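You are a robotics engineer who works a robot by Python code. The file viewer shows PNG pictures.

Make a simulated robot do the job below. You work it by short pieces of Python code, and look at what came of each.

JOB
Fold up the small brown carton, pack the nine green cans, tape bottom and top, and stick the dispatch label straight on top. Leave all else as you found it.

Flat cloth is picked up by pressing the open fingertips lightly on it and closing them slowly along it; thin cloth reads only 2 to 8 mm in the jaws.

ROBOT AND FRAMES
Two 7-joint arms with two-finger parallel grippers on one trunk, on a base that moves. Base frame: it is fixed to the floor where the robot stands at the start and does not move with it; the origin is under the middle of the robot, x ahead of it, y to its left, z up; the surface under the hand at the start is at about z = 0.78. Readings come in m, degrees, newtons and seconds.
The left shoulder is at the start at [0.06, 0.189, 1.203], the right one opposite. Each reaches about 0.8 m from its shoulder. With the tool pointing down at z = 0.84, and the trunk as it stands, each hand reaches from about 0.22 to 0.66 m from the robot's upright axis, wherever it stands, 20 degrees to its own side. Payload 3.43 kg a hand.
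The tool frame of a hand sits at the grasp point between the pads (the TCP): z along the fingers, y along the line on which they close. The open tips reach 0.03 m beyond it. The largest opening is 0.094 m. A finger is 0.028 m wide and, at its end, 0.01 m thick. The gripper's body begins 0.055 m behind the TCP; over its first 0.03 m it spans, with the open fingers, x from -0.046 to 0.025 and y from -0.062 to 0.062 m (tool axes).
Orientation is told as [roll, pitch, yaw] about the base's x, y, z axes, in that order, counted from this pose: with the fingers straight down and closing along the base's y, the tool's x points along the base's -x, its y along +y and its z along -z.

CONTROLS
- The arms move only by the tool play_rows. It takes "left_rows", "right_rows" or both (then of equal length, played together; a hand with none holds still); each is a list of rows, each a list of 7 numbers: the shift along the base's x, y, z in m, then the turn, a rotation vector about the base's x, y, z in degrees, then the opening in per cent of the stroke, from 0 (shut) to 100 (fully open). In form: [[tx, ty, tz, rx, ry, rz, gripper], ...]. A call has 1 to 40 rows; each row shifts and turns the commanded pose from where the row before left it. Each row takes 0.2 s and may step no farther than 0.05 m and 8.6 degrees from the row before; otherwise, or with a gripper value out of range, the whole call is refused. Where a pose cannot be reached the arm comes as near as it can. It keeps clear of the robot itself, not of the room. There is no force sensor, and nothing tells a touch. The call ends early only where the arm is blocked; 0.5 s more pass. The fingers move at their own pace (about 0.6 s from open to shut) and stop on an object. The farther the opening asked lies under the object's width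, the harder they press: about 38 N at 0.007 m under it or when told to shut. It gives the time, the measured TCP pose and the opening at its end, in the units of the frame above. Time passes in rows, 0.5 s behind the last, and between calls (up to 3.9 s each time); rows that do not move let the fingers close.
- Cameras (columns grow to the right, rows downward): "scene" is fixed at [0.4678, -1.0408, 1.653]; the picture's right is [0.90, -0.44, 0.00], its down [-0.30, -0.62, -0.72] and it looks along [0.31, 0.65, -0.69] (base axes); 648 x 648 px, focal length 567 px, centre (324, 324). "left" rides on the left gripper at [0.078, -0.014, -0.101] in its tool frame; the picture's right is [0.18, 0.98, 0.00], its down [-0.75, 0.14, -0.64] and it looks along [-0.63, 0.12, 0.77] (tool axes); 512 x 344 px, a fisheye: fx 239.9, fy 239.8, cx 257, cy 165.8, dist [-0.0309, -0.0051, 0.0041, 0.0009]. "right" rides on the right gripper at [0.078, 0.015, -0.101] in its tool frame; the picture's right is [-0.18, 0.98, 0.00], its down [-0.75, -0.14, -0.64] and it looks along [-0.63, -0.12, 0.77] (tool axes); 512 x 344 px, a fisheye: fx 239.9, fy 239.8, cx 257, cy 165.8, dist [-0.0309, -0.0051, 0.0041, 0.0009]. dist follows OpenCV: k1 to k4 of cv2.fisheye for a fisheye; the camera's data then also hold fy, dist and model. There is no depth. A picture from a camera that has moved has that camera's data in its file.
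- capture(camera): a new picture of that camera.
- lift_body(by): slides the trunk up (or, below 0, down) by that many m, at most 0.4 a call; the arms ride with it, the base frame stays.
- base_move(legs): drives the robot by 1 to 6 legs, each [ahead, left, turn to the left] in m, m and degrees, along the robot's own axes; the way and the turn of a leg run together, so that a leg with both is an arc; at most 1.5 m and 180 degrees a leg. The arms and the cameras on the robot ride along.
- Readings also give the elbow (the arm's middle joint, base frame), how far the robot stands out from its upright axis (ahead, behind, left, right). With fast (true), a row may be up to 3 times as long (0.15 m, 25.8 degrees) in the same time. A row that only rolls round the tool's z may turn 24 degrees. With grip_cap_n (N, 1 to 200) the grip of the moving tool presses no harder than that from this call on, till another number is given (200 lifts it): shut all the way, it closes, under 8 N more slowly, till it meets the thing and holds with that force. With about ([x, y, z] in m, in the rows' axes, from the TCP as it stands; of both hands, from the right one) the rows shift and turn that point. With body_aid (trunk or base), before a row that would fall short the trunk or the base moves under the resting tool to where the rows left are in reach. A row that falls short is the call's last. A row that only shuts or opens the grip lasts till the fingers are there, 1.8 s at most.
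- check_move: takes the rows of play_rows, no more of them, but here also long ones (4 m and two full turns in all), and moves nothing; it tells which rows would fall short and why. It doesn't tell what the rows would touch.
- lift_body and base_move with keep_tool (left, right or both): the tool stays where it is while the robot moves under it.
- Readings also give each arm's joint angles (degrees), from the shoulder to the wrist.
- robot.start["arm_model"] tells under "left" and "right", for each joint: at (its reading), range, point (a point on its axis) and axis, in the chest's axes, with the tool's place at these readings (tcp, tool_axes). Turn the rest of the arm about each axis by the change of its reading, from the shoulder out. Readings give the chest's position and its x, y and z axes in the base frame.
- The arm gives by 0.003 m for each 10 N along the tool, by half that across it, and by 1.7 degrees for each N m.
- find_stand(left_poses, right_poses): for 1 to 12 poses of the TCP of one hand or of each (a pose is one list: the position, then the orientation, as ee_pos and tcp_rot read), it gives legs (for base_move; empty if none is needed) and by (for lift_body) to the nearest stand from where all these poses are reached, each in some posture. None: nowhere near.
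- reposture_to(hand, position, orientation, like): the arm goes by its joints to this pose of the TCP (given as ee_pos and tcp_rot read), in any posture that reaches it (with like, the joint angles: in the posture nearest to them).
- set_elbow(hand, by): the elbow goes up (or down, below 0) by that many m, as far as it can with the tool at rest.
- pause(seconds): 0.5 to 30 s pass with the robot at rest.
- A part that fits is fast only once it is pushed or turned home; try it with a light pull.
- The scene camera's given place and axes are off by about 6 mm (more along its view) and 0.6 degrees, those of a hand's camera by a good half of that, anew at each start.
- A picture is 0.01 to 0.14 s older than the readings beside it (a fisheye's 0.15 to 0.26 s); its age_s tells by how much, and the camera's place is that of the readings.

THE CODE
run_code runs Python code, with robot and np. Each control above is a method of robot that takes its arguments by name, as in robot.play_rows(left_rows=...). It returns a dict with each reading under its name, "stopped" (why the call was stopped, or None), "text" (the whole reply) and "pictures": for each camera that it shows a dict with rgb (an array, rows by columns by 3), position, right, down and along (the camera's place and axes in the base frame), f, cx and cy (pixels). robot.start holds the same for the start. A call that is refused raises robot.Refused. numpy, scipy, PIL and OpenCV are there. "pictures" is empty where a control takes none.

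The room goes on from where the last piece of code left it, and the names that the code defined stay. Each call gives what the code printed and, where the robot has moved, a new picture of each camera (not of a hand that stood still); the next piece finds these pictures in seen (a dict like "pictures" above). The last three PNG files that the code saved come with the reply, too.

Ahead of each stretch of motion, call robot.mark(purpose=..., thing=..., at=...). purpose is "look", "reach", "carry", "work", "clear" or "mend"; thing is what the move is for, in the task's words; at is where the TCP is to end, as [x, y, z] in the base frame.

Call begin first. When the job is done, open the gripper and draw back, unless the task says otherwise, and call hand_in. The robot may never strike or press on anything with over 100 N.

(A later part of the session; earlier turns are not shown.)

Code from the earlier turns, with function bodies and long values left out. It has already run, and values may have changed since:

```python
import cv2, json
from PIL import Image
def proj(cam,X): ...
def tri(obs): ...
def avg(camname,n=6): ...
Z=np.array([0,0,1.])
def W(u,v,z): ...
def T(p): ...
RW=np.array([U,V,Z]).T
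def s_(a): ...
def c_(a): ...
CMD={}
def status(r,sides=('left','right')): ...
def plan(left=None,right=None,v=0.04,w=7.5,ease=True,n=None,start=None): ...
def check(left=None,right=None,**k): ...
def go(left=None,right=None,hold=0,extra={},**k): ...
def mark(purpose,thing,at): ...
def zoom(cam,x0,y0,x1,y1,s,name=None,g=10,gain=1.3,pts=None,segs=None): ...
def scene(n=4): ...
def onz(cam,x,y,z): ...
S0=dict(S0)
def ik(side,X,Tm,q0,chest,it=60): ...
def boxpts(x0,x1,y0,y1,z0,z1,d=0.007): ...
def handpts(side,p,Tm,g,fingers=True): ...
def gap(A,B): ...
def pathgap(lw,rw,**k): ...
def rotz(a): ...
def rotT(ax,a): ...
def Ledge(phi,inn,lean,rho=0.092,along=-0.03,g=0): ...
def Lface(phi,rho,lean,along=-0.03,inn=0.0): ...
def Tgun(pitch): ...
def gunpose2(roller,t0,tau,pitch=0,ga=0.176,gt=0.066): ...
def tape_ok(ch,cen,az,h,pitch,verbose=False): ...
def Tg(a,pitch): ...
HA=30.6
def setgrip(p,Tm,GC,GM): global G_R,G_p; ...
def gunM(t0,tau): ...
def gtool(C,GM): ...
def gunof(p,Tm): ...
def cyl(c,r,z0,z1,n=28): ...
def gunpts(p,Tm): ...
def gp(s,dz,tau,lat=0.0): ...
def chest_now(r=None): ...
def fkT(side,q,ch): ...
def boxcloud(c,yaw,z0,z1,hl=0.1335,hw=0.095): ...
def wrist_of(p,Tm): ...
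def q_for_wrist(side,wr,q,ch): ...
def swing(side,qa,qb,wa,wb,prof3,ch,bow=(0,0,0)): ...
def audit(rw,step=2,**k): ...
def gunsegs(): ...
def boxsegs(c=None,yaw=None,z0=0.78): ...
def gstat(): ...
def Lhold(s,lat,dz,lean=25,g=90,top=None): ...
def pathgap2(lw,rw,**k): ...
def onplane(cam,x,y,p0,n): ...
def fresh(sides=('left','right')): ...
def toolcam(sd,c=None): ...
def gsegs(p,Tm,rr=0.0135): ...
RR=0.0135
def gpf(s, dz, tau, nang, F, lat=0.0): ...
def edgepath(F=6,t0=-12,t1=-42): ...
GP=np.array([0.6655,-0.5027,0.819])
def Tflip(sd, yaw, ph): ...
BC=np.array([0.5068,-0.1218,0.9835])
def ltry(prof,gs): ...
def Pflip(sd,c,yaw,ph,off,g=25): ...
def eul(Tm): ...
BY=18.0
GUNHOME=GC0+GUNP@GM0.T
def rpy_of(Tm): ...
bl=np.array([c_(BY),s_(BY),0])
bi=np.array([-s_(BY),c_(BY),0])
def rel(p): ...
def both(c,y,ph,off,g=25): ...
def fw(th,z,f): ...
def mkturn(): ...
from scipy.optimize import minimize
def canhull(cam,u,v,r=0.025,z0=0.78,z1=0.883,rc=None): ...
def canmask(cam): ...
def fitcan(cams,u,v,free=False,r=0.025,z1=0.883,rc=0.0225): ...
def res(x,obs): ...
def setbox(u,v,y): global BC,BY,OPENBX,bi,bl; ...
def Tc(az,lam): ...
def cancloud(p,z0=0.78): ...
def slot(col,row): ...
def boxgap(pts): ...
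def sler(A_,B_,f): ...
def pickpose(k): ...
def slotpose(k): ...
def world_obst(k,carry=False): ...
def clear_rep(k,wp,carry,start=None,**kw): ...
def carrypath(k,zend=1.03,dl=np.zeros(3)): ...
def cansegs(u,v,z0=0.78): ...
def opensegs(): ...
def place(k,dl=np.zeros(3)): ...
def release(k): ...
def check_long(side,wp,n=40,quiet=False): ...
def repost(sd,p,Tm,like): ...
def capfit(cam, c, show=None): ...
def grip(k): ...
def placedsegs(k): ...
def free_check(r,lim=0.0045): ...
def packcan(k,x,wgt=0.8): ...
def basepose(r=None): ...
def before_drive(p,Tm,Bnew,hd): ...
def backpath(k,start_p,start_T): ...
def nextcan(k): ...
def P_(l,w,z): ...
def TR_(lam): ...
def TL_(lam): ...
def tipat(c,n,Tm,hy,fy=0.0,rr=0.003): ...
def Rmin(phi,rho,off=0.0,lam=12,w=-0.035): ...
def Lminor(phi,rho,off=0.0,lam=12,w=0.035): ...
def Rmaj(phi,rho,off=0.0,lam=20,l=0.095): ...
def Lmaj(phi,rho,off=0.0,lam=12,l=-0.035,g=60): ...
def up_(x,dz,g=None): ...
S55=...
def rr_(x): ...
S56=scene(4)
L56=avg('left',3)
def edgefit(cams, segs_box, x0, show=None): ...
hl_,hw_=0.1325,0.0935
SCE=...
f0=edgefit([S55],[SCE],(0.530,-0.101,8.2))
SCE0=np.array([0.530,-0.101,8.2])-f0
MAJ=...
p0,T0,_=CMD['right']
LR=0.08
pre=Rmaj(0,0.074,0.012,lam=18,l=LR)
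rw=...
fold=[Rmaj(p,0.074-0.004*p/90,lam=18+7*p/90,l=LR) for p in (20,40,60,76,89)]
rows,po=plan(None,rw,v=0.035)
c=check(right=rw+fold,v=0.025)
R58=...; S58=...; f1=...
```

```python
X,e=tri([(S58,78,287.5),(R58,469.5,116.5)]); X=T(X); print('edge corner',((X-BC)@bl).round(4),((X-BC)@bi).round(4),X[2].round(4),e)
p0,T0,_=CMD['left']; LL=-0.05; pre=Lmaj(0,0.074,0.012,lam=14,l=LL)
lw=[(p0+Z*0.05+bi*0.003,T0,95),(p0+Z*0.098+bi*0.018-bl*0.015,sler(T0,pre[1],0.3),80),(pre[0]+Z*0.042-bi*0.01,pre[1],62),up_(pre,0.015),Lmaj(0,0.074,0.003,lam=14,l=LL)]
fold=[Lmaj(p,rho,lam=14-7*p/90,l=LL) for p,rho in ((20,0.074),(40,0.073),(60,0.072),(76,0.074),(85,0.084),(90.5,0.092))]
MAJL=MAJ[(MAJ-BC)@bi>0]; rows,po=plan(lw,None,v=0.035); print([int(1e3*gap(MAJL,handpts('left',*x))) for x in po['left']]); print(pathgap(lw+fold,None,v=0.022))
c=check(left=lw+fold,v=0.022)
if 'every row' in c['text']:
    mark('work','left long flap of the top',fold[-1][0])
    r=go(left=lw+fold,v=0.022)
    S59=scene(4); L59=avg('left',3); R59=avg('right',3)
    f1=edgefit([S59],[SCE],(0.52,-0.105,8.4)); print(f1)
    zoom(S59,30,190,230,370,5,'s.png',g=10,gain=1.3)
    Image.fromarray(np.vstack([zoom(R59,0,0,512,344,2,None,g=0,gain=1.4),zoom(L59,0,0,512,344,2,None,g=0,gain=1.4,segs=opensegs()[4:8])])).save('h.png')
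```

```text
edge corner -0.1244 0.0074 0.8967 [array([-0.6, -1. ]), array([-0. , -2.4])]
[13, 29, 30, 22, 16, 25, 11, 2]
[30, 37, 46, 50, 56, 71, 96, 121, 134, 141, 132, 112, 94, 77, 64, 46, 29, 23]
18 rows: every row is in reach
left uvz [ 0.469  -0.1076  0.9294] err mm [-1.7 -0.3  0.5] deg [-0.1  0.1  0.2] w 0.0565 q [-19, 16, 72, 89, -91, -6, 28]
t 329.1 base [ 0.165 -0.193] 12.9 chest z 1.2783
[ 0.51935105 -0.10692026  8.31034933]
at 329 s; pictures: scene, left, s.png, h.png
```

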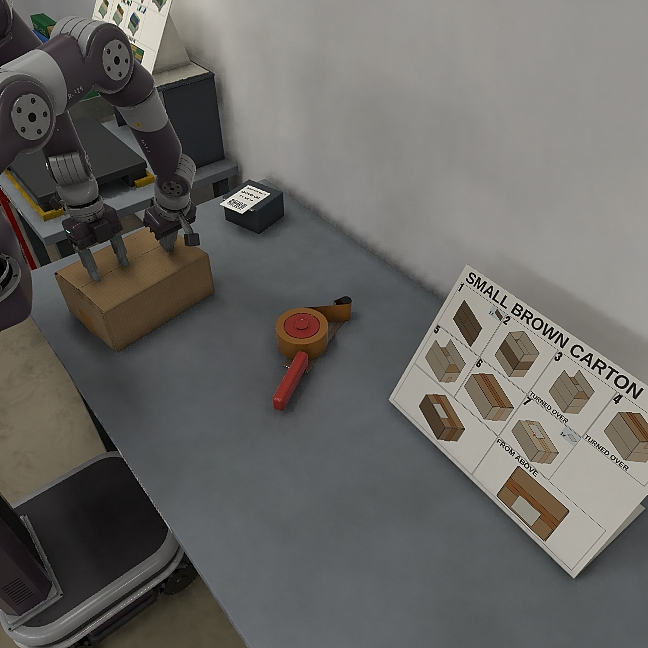

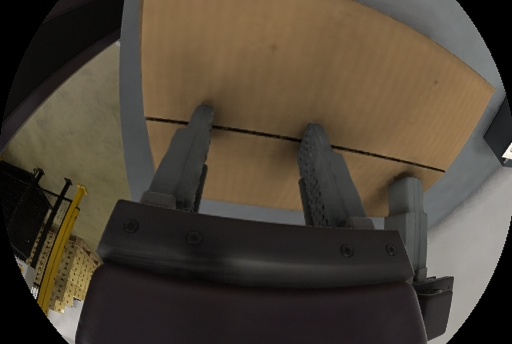

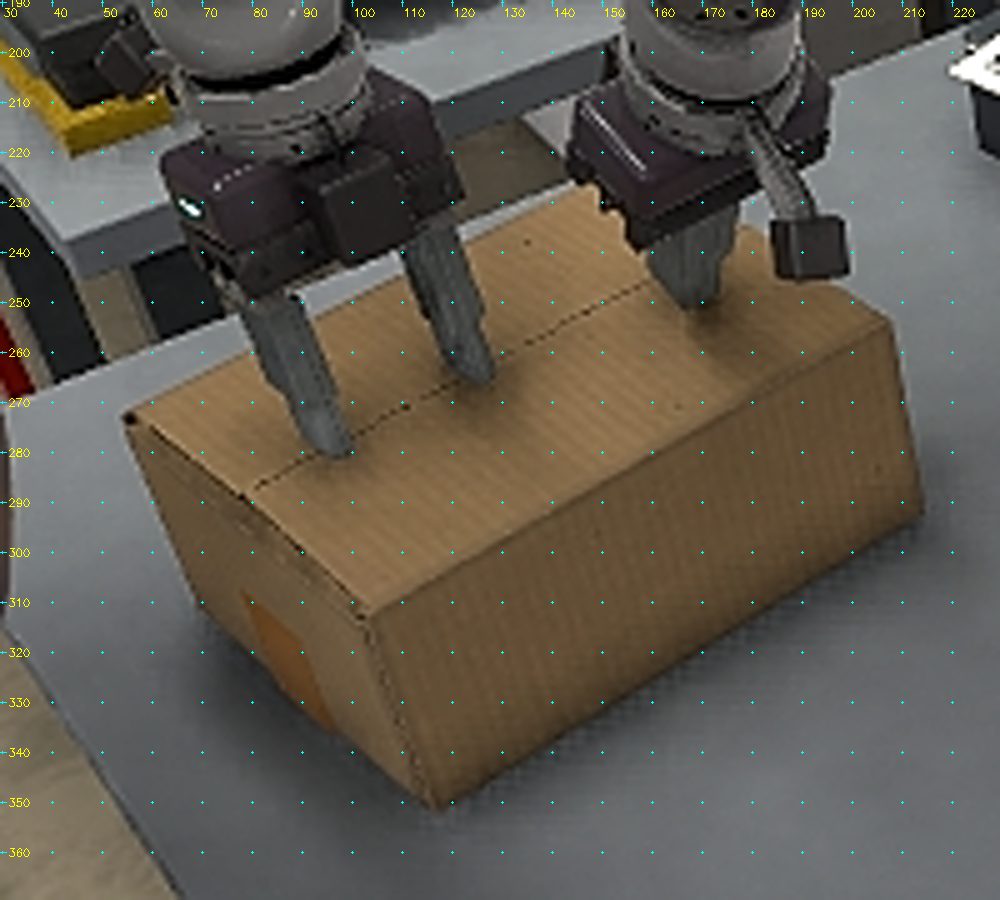

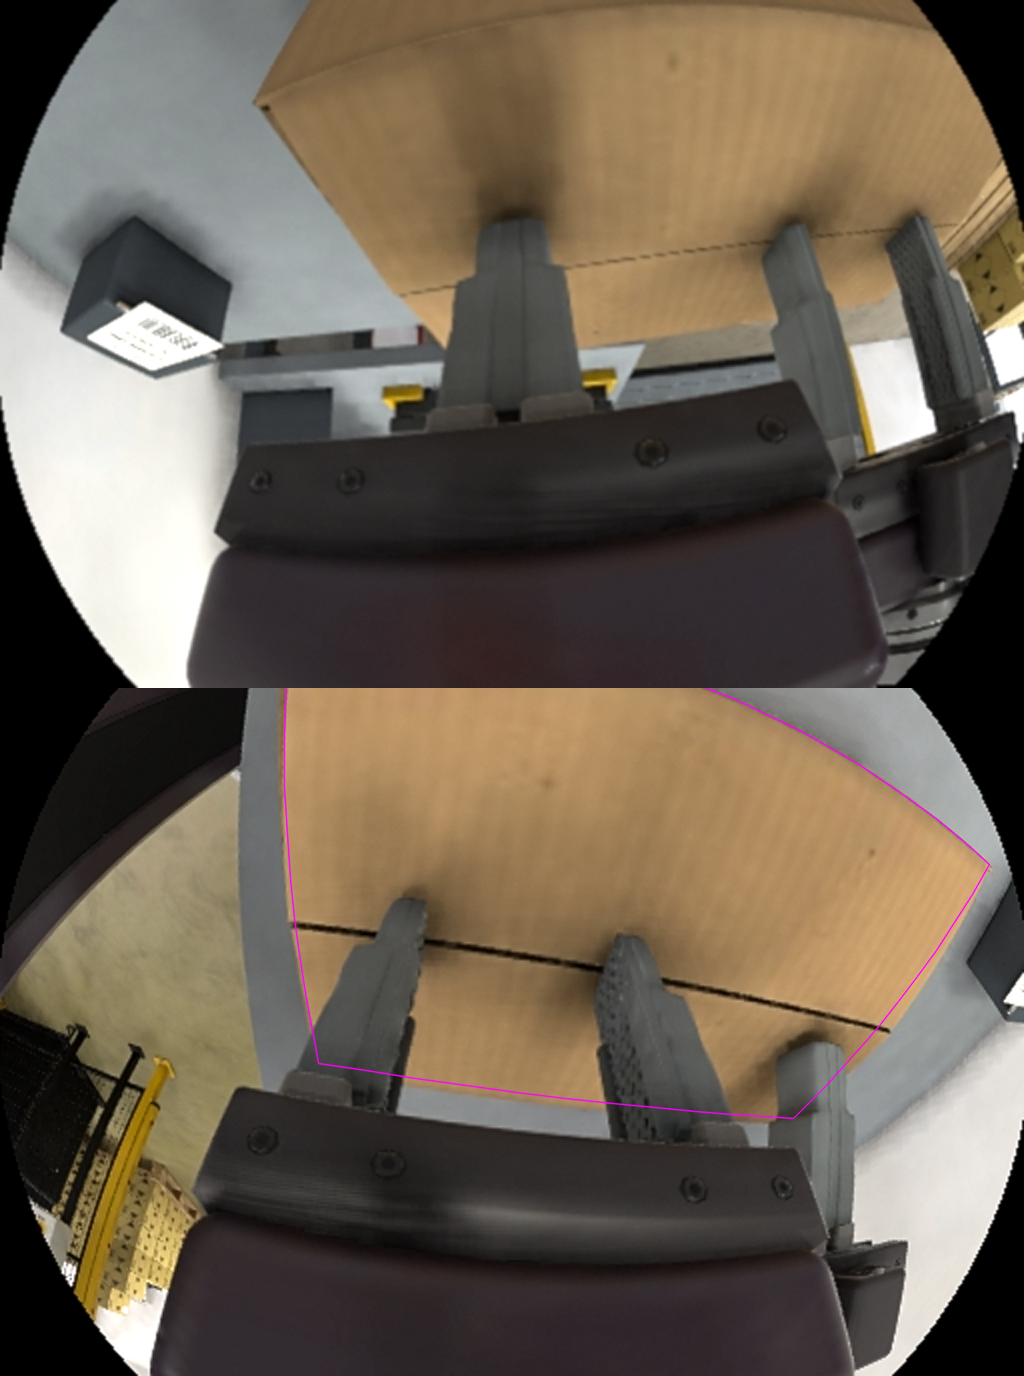

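```python
def relb(X): X=np.array(X); return np.round([(X-BC)@bl,(X-BC)@bi,X[2]],4)
for nm,obs in [('seam near',[(L59,146,118.5),(S59,78.5,288.5)]),('seam far',[(L59,444,171),(R59,200,148)]),('far right corner',[(R59,128,50.5),(S59,207.5,253.5)]),('far left',[(L59,496,89.5),(S59,157,219)])]:
    X,e=tri(obs); print(nm,relb(T(X)),e)
print('seam on z=.9',[relb(onz(L59,x,y,0.900)) for x,y in [(146,118.5),(256,133.5),(444,171)]],[relb(onz(R59,x,y,0.900)) for x,y in [(200,148),(330,127.5),(435,114.5)]])
print(relb(onz(S59,103.3,312.3,0.897)),relb(onz(S59,207.5,253.5,0.897)),relb(onz(S59,55,273,0.897)))
zoom(S59,250,280,380,420,7,'s.png',g=10,gain=1.3,segs=gsegs(GP,Tgun(12)))
zoom(S0,250,280,380,420,7,'s0.png',g=10,gain=1.3)
```

```text
seam near [-0.1275 -0.0059  0.9011] [array([-0.9, -0.3]), array([ 0.3, -0. ])]
seam far [ 0.1236 -0.0027  0.9043] [array([-0.4, -0.3]), array([-0.3,  0.6])]
far right corner [ 0.1352 -0.0889  0.887 ] [array([-0.1,  0.1]), array([-0.,  0.])]
far left [0.13   0.0906 0.8972] [array([0.8, 0.4]), array([-0.1,  0.3])]
seam on z=.9 [array([-0.1274, -0.0069,  0.9   ]), array([-0.0523, -0.0069,  0.9   ]), array([ 0.1317, -0.0063,  0.9   ])] [array([0.1259, 0.0035, 0.9   ]), array([0.0277, 0.0025, 0.9   ]), array([-6.82e-02, -2.00e-04,  9.00e-01])]
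[-0.1306 -0.1002  0.897 ] [ 0.1278 -0.1002  0.897 ] [-0.1341  0.0811  0.897 ]
at 329 s; pictures: s.png, s0.png
```

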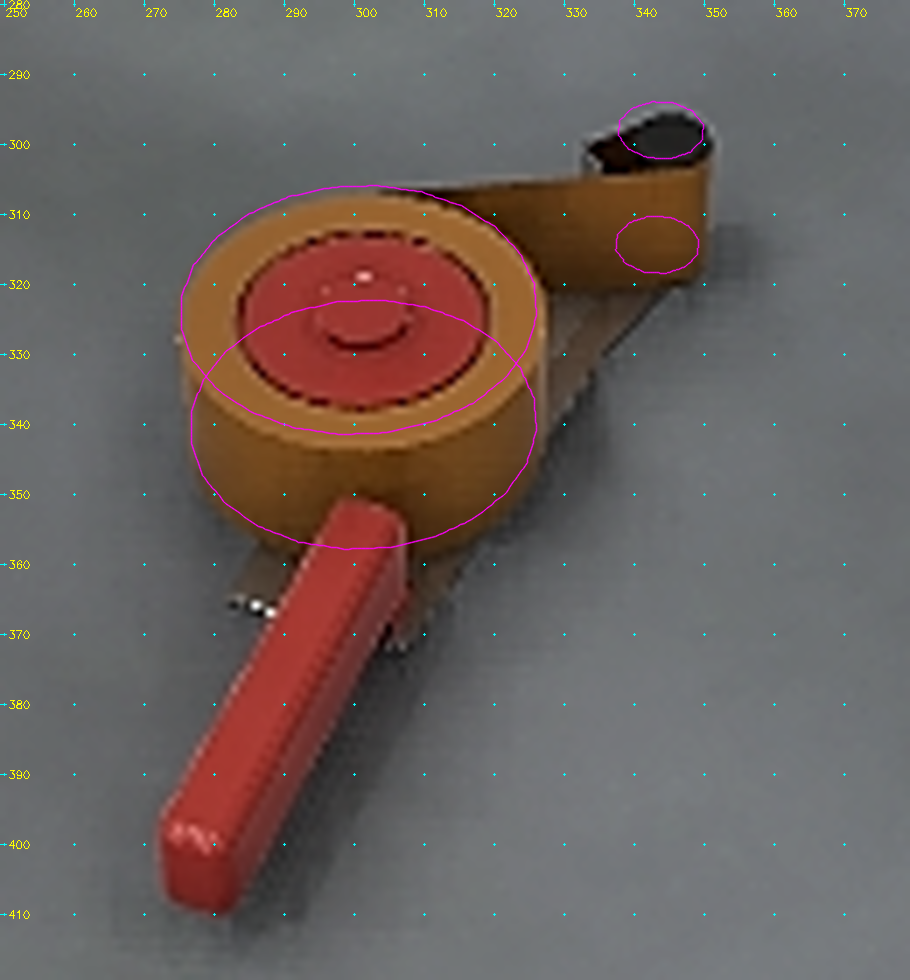

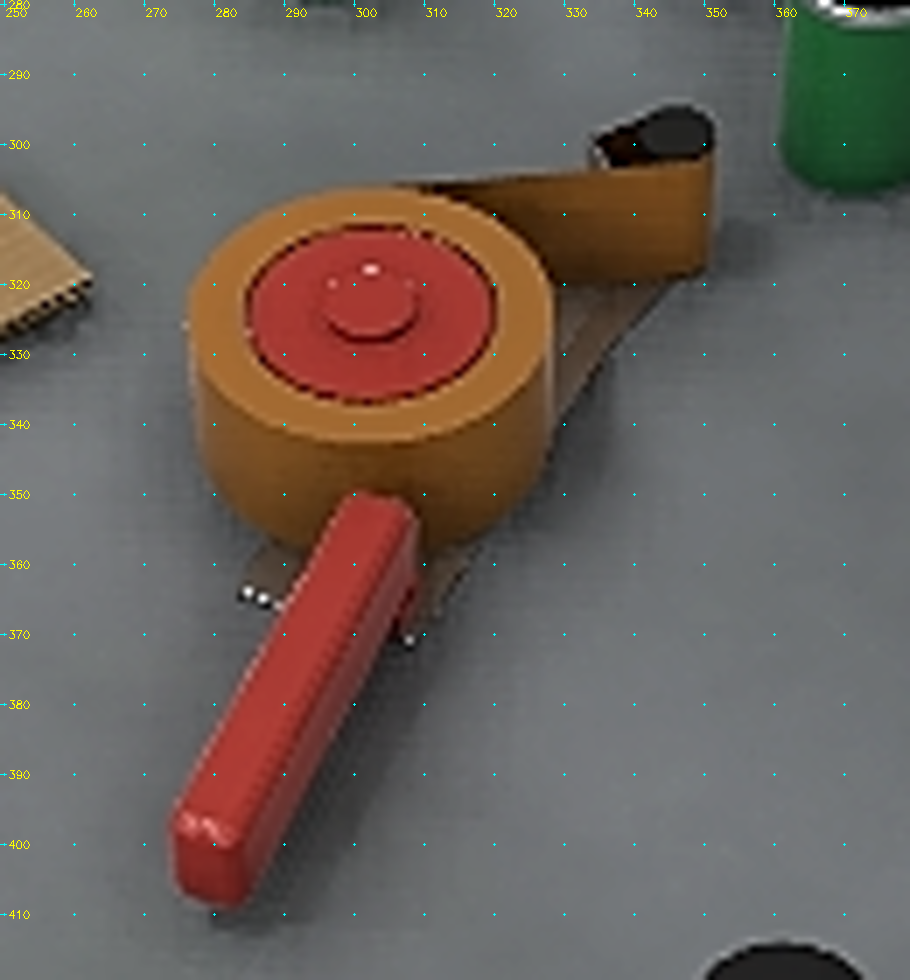

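```python
setbox(0.5205,-0.107,7.7); BC[2]=0.8975
GP2=GP+[-0.004,0,0]
pr,Tr,_=CMD['right']; pl=CMD['left'][0]
mark('reach','tape gun',GP2)
r=go(left=[(pl-Z*0.003-bi*0.001,None,None),(pl-Z*0.003-bi*0.001,None,None)],right=[(pr+Z*0.012-bi*0.004,Tr,15),(pr+Z*0.045-bi*0.04,Tr,48)],v=0.03)
ch=chest_now(); q0=np.array(r['right_joint angles']); tgt=GP2+[-0.004,0.004,0.07]
qb,e1,_=ik('right',W(*tgt),Tgun(13),[17,57,45,55,-148,-18,-78],ch); print(qb.round(),e1)
BX=boxcloud(BC,BY,0.78,0.90); LP=handpts('left',*CMD['left'])
print([(fkT('right',q0*(1-f)+qb*f,ch)[0].round(3).tolist(),)+tuple(int(1e3*gap(o,handpts('right',*fkT('right',q0*(1-f)+qb*f,ch),48))) for o in (BX,LP,GUNHOME)) for f in np.linspace(0,1,9)])
L60=avg('left',2); S60=scene(3); zoom(S60,30,190,230,370,5,'s.png',g=10,gain=1.3,segs=boxsegs())
```

```text
left uvz [ 0.4703 -0.1093  0.9278] err mm [-0.6 -1.   1.9] deg [0.3 0.  0.3] w 0.0567 q [-19, 16, 72, 88, -91, -6, 28]
right uvz [ 0.6082 -0.1631  0.9773] err mm [-1.1  0.4  0.6] deg [ 0.2 -0.2  0.3] w 0.0448 q [-18, 56, 8, 96, 61, 28, -136]
t 330.3 base [ 0.165 -0.193] 12.9 chest z 1.2783
[  20.   60.   27.   75. -136.  -14.  -93.] 2.7454778586173755e-05
[([0.608, -0.165, 0.98], 46, 54, 214), ([0.621, -0.237, 0.956], 37, 116, 184), ([0.644, -0.303, 0.942], 89, 170, 115), ([0.67, -0.36, 0.934], 144, 210, 71), ([0.693, -0.402, 0.929], 173, 240, 58), ([0.706, -0.433, 0.923], 198, 270, 48), ([0.706, -0.455, 0.915], 221, 294, 38), ([0.69, -0.475, 0.903], 242, 315, 34), ([0.658, -0.499, 0.889], 259, 333, 29)]
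at 330 s; pictures: scene, right, s.png
```

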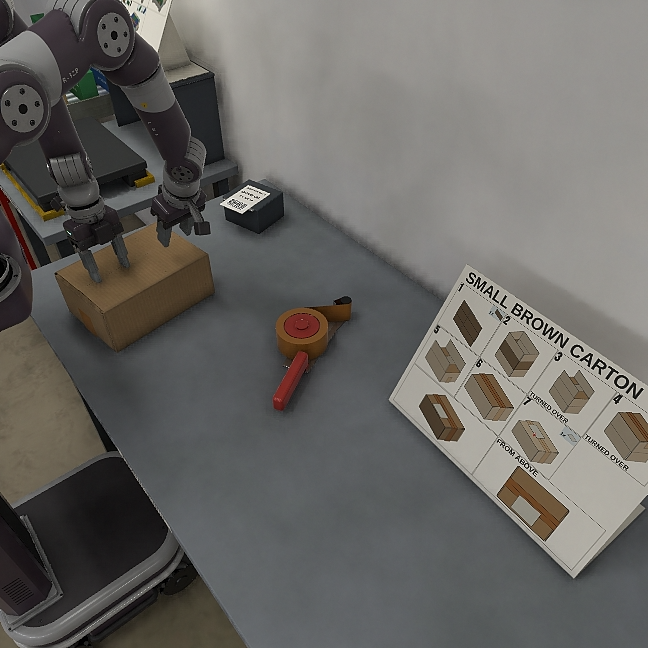

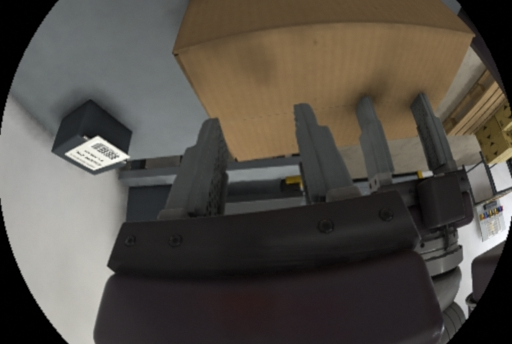

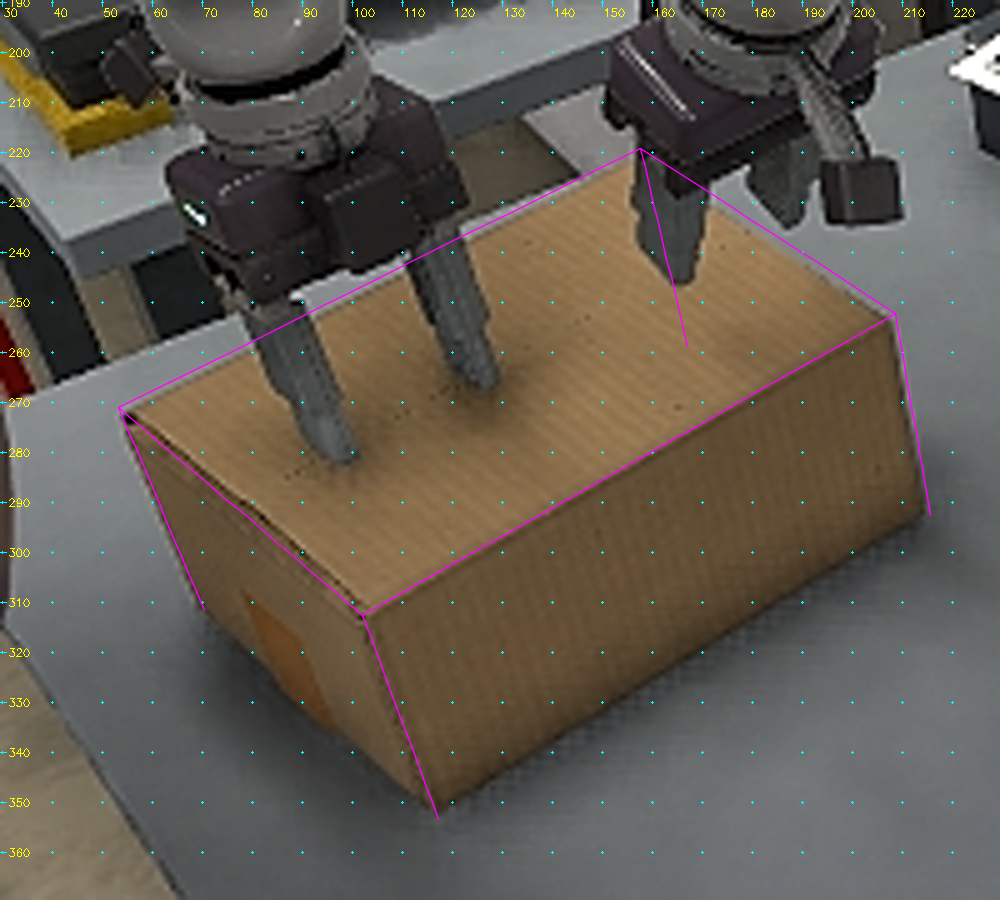

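```python
r=repost('right',tgt,Tgun(13),qb); status(r)
R61=avg('right',3)
hd=np.array([c_(HA),s_(HA),0]); hn=np.array([-s_(HA),c_(HA),0]); H0=np.array([0.687,-0.490,0.828])+[-0.004,0,0]; H1=np.array([0.577,-0.555,0.828])+[-0.004,0,0]
zoom(R61,0,0,512,344,2,'h.png',g=0,gain=1.3,segs=gsegs(GP2,Tgun(12))+[(H0+hn*a,H1+hn*a) for a in (-0.013,0.013)])
check_long('right',[(GP2,Tgun(12),48)])
```

```text
right uvz [ 0.6576 -0.4986  0.8888] err mm [ 0.1  0.1 -0.2] deg [-0.  -0.  -0.2] w 0.0448 q [20, 72, 1, 92, -123, -12, -106]
t 334.6 base [ 0.165 -0.193] 12.9 chest z 1.2784
left uvz [ 0.4708 -0.1096  0.9283] err mm [-0.  -1.2  2.4] deg [0.3 0.  0.3] w 0.0567 q [-19, 16, 72, 88, -91, -6, 28]
right uvz [ 0.6576 -0.4986  0.8888] err mm [ 0.1  0.1 -0.2] deg [-0.  -0.  -0.2] w 0.0448 q [20, 72, 1, 92, -123, -12, -106]
t 334.6 base [ 0.165 -0.193] 12.9 chest z 1.2784
every row is in reach  | waypoint rows
at 335 s; pictures: scene, right, h.png
```

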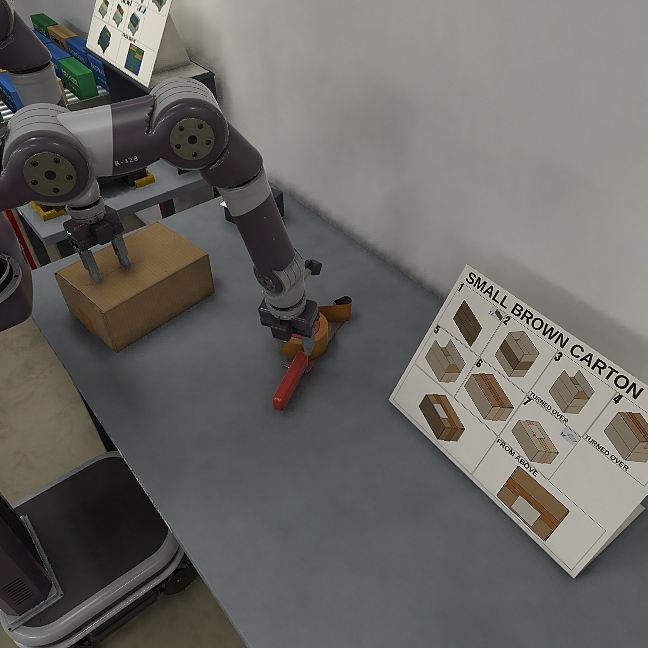

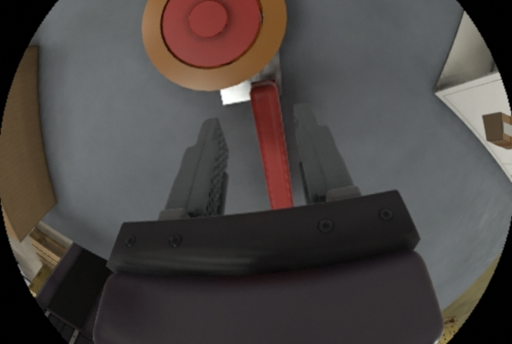

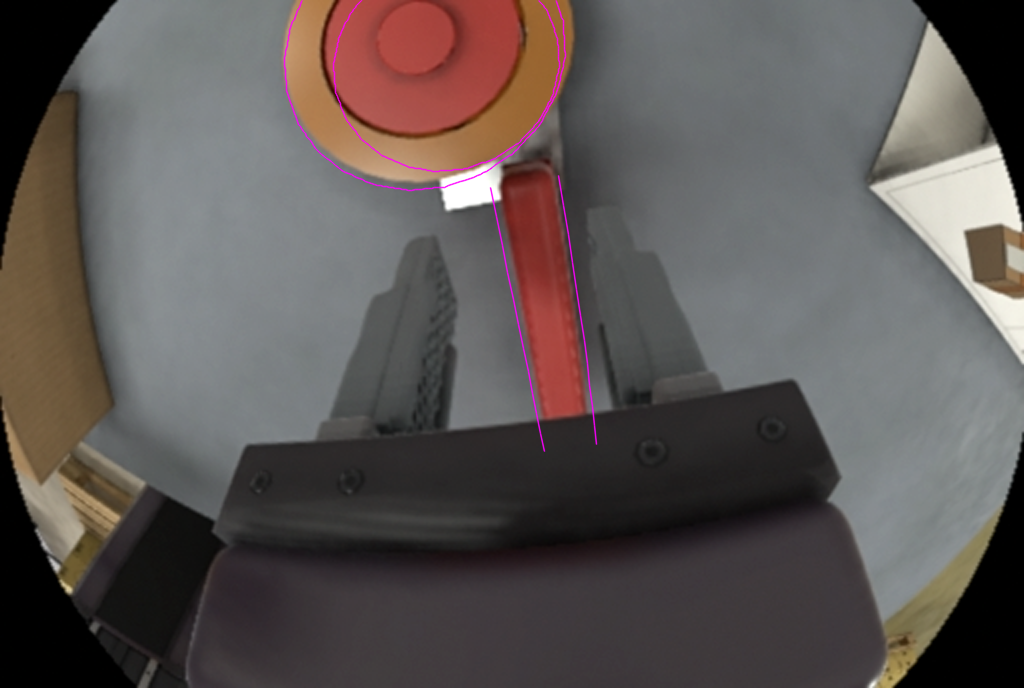

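```python
r=go(right=[(GP2+[0,0.001,0.02],Tgun(12),48),(GP2,Tgun(12),46)],v=0.03)
r=go(right=[(None,None,0)],n=1)
R62=avg('right',2); zoom(R62,0,0,512,344,2,'h.png',g=0,gain=1.3,segs=gsegs(*toolcam('right',R62)))
BC[2]=0.897; HL=0.1315; TOP=0.0005
ch=chest_now(); q0=np.array(r['right_joint angles'])
p1=GP2+[-0.01,0.005,0.075]; q1,_,_=ik('right',W(*p1),Tgun(15),q0,ch)
pre=gp(-HL-RR-0.03,-0.03,33); qb,e1,_=ik('right',W(*pre[0]),pre[1],[-10,75,15,45,-105,-85,15],ch); print(q1.round(),qb.round(),e1)
sw=[(GP2+Z*0.03,Tgun(12),0),(p1,Tgun(15),0)]+swing('right',q1,qb,wrist_of(p1,Tgun(15)),wrist_of(*pre[:2]),[(0.3,-125,-40,-72),(0.6,-115,-64,-42),(0.85,-108,-79,-8)],ch,bow=(-0.02,0,0.045))+[pre,gp(-HL-RR-0.012,-0.045,32)]
far=[gpf(-HL-RR,-0.045,32,-90,5.5),gpf(-HL-RR,-0.02,31,-90,5.5)]+[gpf(-HL+0.002*(1+a/90)+RR*s_(a),TOP+0.003*a/90+RR*c_(a),21-a/9,a,F) for a,F in ((-90,5.5),(-68,5.5),(-45,6),(-22,8),(0,12))]+[gpf(-0.098,TOP+RR,16,0,13)]
check_long('right',sw+far)
DISP=boxpts(0.83,0.99,-0.055,0.10,0.78,0.86,0.01); LP=handpts('left',*CMD['left'])
rows,po=plan(None,sw+far[-1:],v=0.045,w=8.4)
for p,Tm,g in po['right'][::2]+[po['right'][-1]]:
    Aa=np.vstack([gunpts(p,Tm),handpts('right',p,Tm,28)]); print(p.round(2),'box %d disp %d left %d zmin %.3f'%(gap(BX,Aa)*1e3,gap(DISP,Aa)*1e3,gap(LP,Aa)*1e3,Aa[:,2].min()))
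for x in far: C,GM=gunof(*x[:2]); print(round(-(C-BC)@bl,4),round(C[2]-BC[2],4))
```

```text
right uvz [ 0.6623 -0.5012  0.8191] err mm [0.8 1.5 0.1] deg [-0.2 -0.1  0.2] w 0.0434 q [20, 85, 0, 80, -127, -12, -102]
t 336.0 base [ 0.165 -0.193] 12.9 chest z 1.2784
right uvz [ 0.6629 -0.5011  0.8193] err mm [1.4 1.6 0.3] deg [-0.2 -0.1  0.1] w 0.0263 q [20, 85, 0, 80, -128, -12, -102]
t 336.6 base [ 0.165 -0.193] 12.9 chest z 1.2784
[  21.   66.   11.   89. -111.  -12. -119.] [-10.  89.   4.  36. -98. -81.  55.] 0.000758236931076901
every row is in reach  | waypoint rows 
[ 0.66 -0.5   0.84] box 204 disp 343 left 325 zmin 0.802
[ 0.65 -0.48  0.91] box 183 disp 329 left 299 zmin 0.873
[ 0.64 -0.41  0.94] box 113 disp 268 left 232 zmin 0.886
[ 0.63 -0.33  0.97] box 86 disp 216 left 177 zmin 0.892
[ 0.64 -0.26  1.  ] box 73 disp 166 left 116 zmin 0.898
[ 0.66 -0.2   1.03] box 71 disp 112 left 78 zmin 0.896
[ 0.68 -0.15  1.04] box 85 disp 63 left 74 zmin 0.883
[ 0.7  -0.12  1.05] box 83 disp 56 left 97 zmin 0.863
[ 0.72 -0.1   1.05] box 75 disp 73 left 142 zmin 0.851
[ 0.73 -0.09  1.05] box 52 disp 75 left 164 zmin 0.850
[ 0.7  -0.09  1.04] box 5 disp 86 left 132 zmin 0.839
[ 0.62 -0.1   1.07] box 3 disp 161 left 71 zmin 0.871
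[ 0.6  -0.11  1.1 ] box 2 disp 191 left 54 zmin 0.896
-0.1379 -0.0436
-0.1379 -0.0187
-0.1379 -0.0012
-0.1373 0.0037
-0.1352 0.0081
-0.132 0.0108
-0.1307 0.0114
-0.0977 0.011
at 337 s; pictures: scene, right, h.png
```

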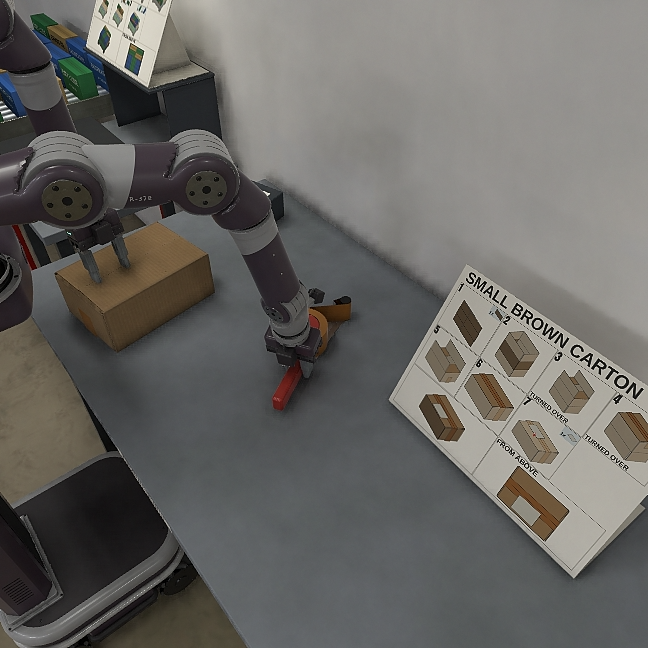

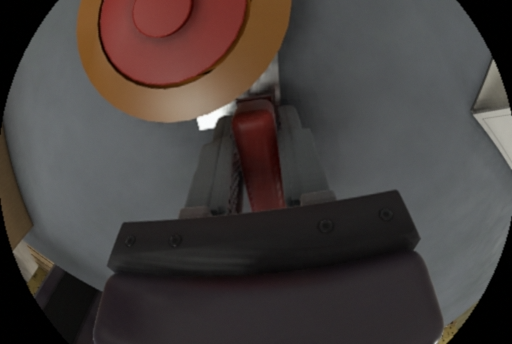

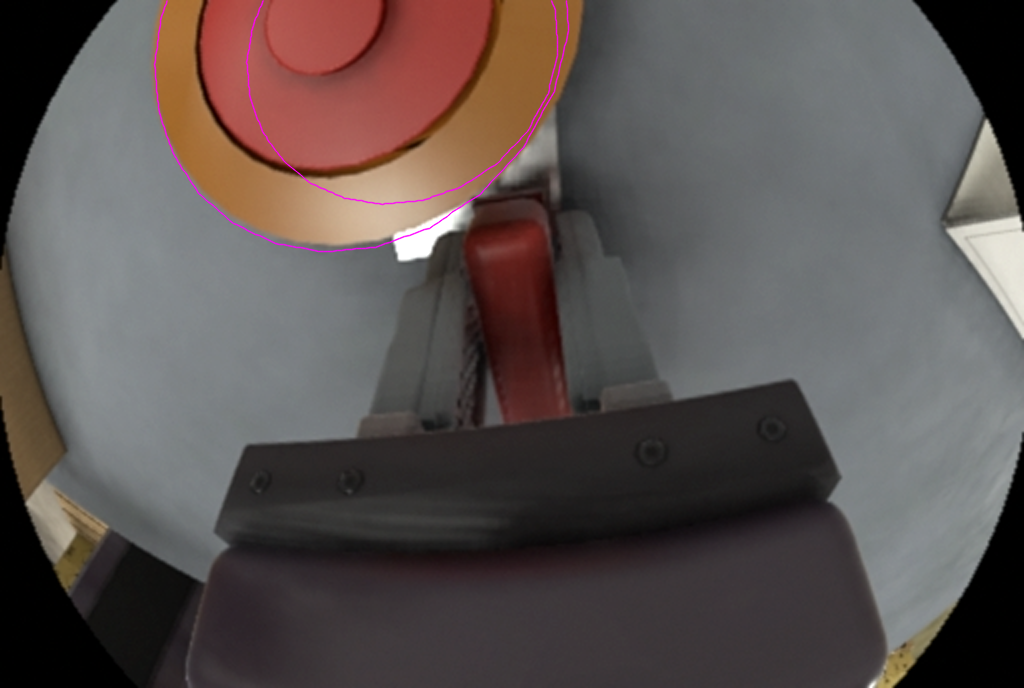

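```python
mark('carry','tape gun to the far end of the carton',far[0][0])
r=go(right=sw,v=0.045,w=8.4); gstat()
S63=scene(4); L63=avg('left',3)
mark('work','tape along the top seam',far[0][0])
r=go(right=far[:1],v=0.008); gstat()
S64=scene(4); L64=avg('left',3); R64=avg('right',2)
a=zoom(S63,130,130,270,300,5,None,g=10,gain=1.4,segs=gsegs(*sw[-1][:2])+boxsegs()); b=zoom(S64,130,130,270,300,5,None,g=10,gain=1.4,segs=gsegs(*far[0][:2])+boxsegs())
Image.fromarray(np.hstack([a,b])).save('s.png')
a=zoom(L63,300,60,512,330,3,None,g=10,gain=1.2,segs=gsegs(*sw[-1][:2])); b=zoom(L64,300,60,512,330,3,None,g=10,gain=1.2,segs=gsegs(*far[0][:2]))
Image.fromarray(np.hstack([a,b])).save('h.png')
```

```text
right uvz [ 0.7174 -0.0896  1.0369] err mm [ 1.9  0.6 -0.6] deg [-0.1  0.  -0.2] w 0.0263 q [-10, 91, -8, 56, -96, -80, 44]
t 341.3 base [ 0.165 -0.193] 12.9 chest z 1.278
roller s -0.1589 lat 0.0002 dz -0.0456 tau 32.0 | give s -1.9 lat 0.2 z -0.6 tau 0.0
right uvz [ 0.6998 -0.092   1.0395] err mm [3.3 0.8 0.5] deg [ 0.1 -1.9 -0.2] w 0.0262 q [-10, 86, -6, 65, -95, -79, 36]
t 342.4 base [ 0.165 -0.193] 12.9 chest z 1.2771
roller s -0.1475 lat -0.0001 dz -0.0443 tau 30.1 | give s -9.6 lat -0.1 z -0.7 tau -1.9
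at 342 s; pictures: scene, right, s.png, h.png
```

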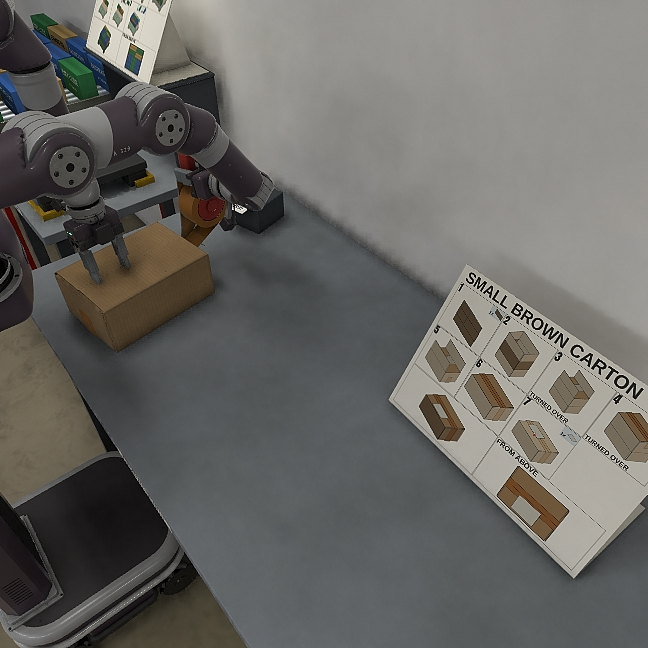

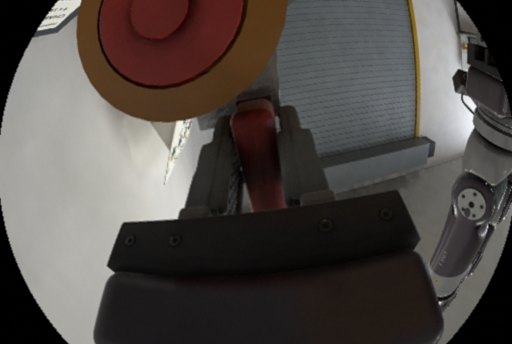

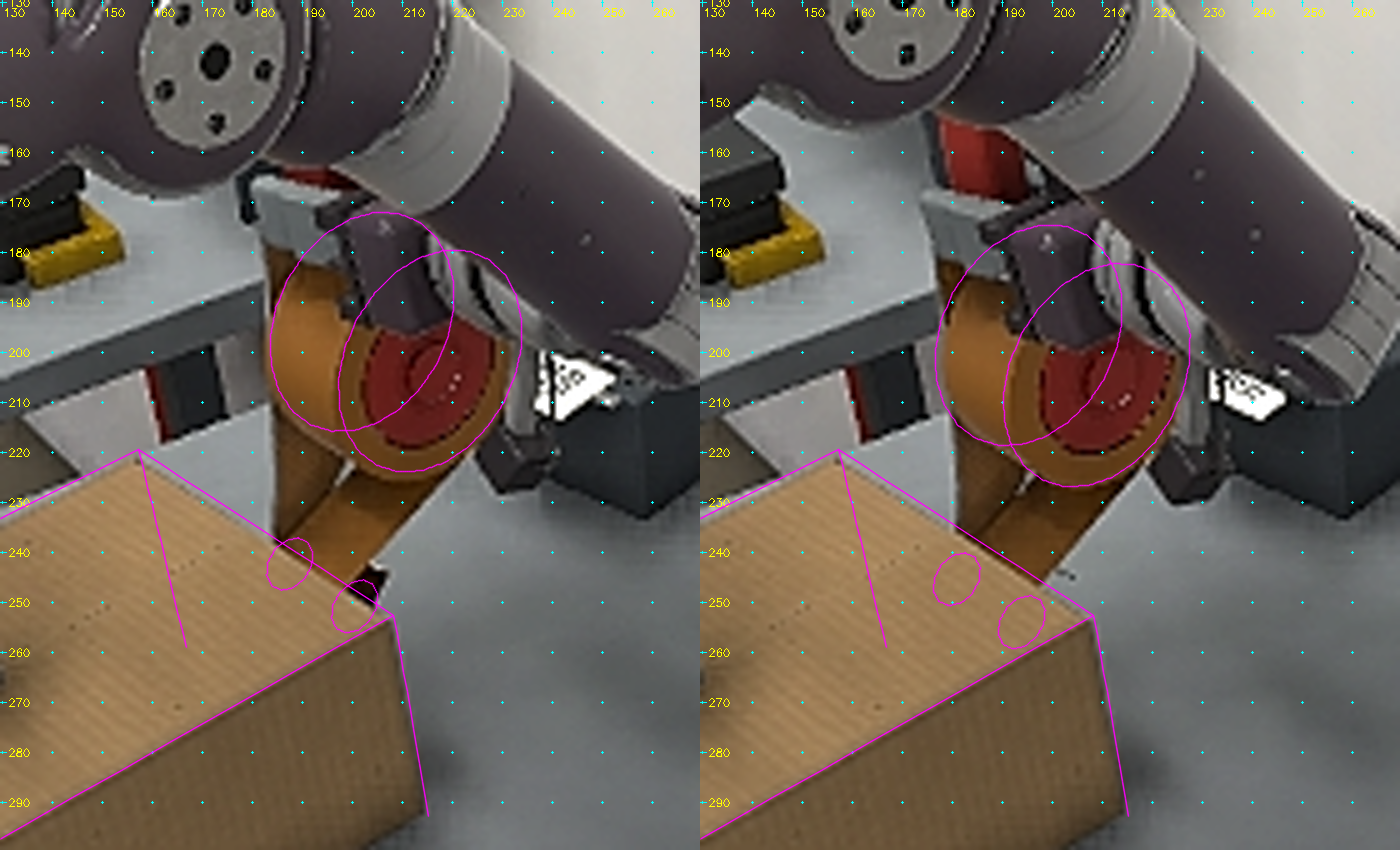

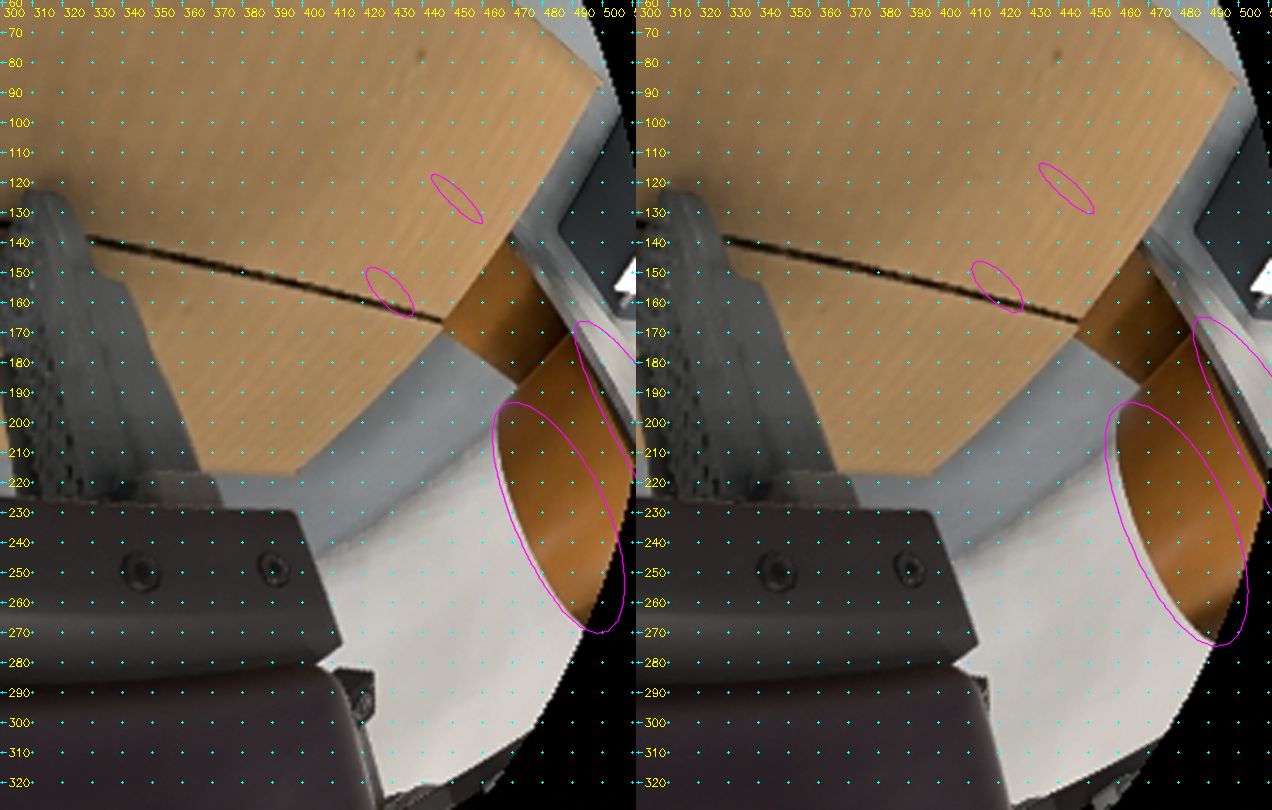

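```python
import inspect
Sx=avg('scene',4) if True else None
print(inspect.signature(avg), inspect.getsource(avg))
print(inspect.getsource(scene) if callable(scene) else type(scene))
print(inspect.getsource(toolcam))
```

```text
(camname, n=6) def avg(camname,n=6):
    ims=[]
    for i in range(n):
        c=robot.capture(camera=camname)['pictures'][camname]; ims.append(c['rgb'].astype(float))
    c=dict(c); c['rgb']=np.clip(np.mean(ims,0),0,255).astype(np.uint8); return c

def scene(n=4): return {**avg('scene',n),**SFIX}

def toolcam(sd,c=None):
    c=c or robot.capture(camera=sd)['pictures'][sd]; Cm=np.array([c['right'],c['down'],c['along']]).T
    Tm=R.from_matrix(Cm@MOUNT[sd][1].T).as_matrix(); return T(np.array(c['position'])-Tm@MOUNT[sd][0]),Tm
at 342 s; pictures: none, as the robot has not moved
```

```python
S=scene(4)
Image.fromarray(S['rgb']).resize((972,972)).save('a.png')
zoom(S,180,120,480,400,3,'b.png',g=20,segs=gsegs(*CMD['right'][:2]))
Rr_=robot.capture(camera='right')['pictures']['right']; Ll_=robot.capture(camera='left')['pictures']['left']
Image.fromarray(np.vstack([Rr_['rgb'],Ll_['rgb']])).resize((870,1170)).save('c.png')
```

```text
at 342 s; pictures: a.png, b.png, c.png
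```

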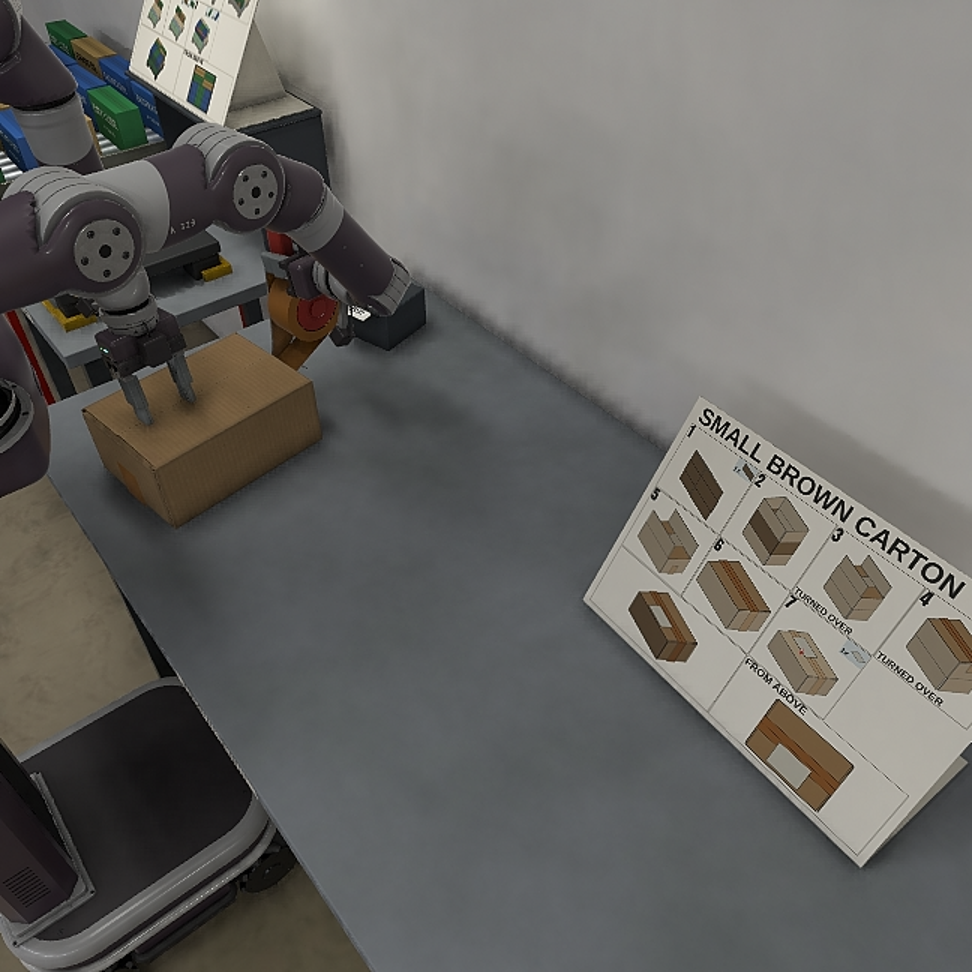

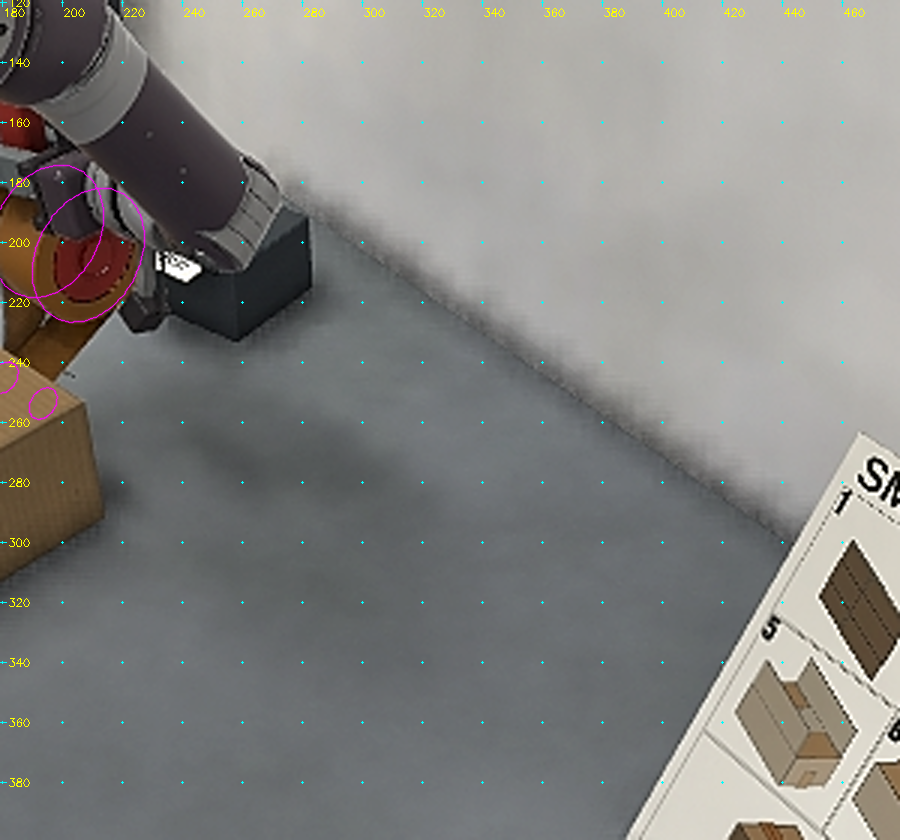

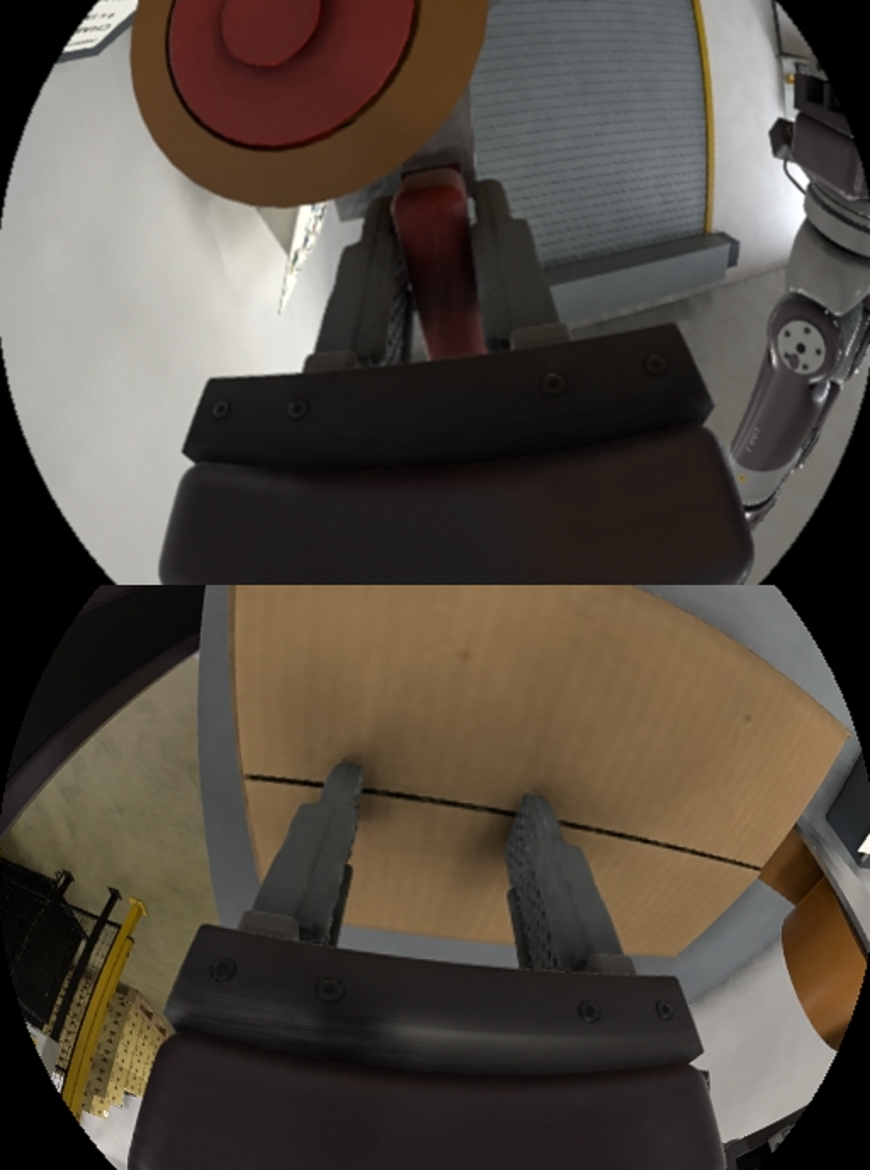

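```python
mark('work','tape the top of the carton',far[-1][0])
r=go(right=far[1:],v=0.010,w=4)
gstat()
S=scene(4)
zoom(S,30,150,270,370,4,'b.png',g=20,segs=gsegs(*CMD['right'][:2]))
Ll_=avg('left',3)
zoom(Ll_,256,40,512,300,4,'c.png',g=0)
```

```text
right uvz [ 0.6065 -0.105   1.0998] err mm [1.9 0.2 2.8] deg [ 0.1 -0.6 -0. ] w 0.0263 q [-11, 60, 6, 99, -87, -77, 1]
t 345.7 base [ 0.165 -0.193] 12.9 chest z 1.2787
roller s -0.1016 lat -0.0001 dz 0.0140 tau 15.4 | give s -3.8 lat -0.1 z 3.0 tau -0.6
at 346 s; pictures: scene, right, b.png, c.png
```

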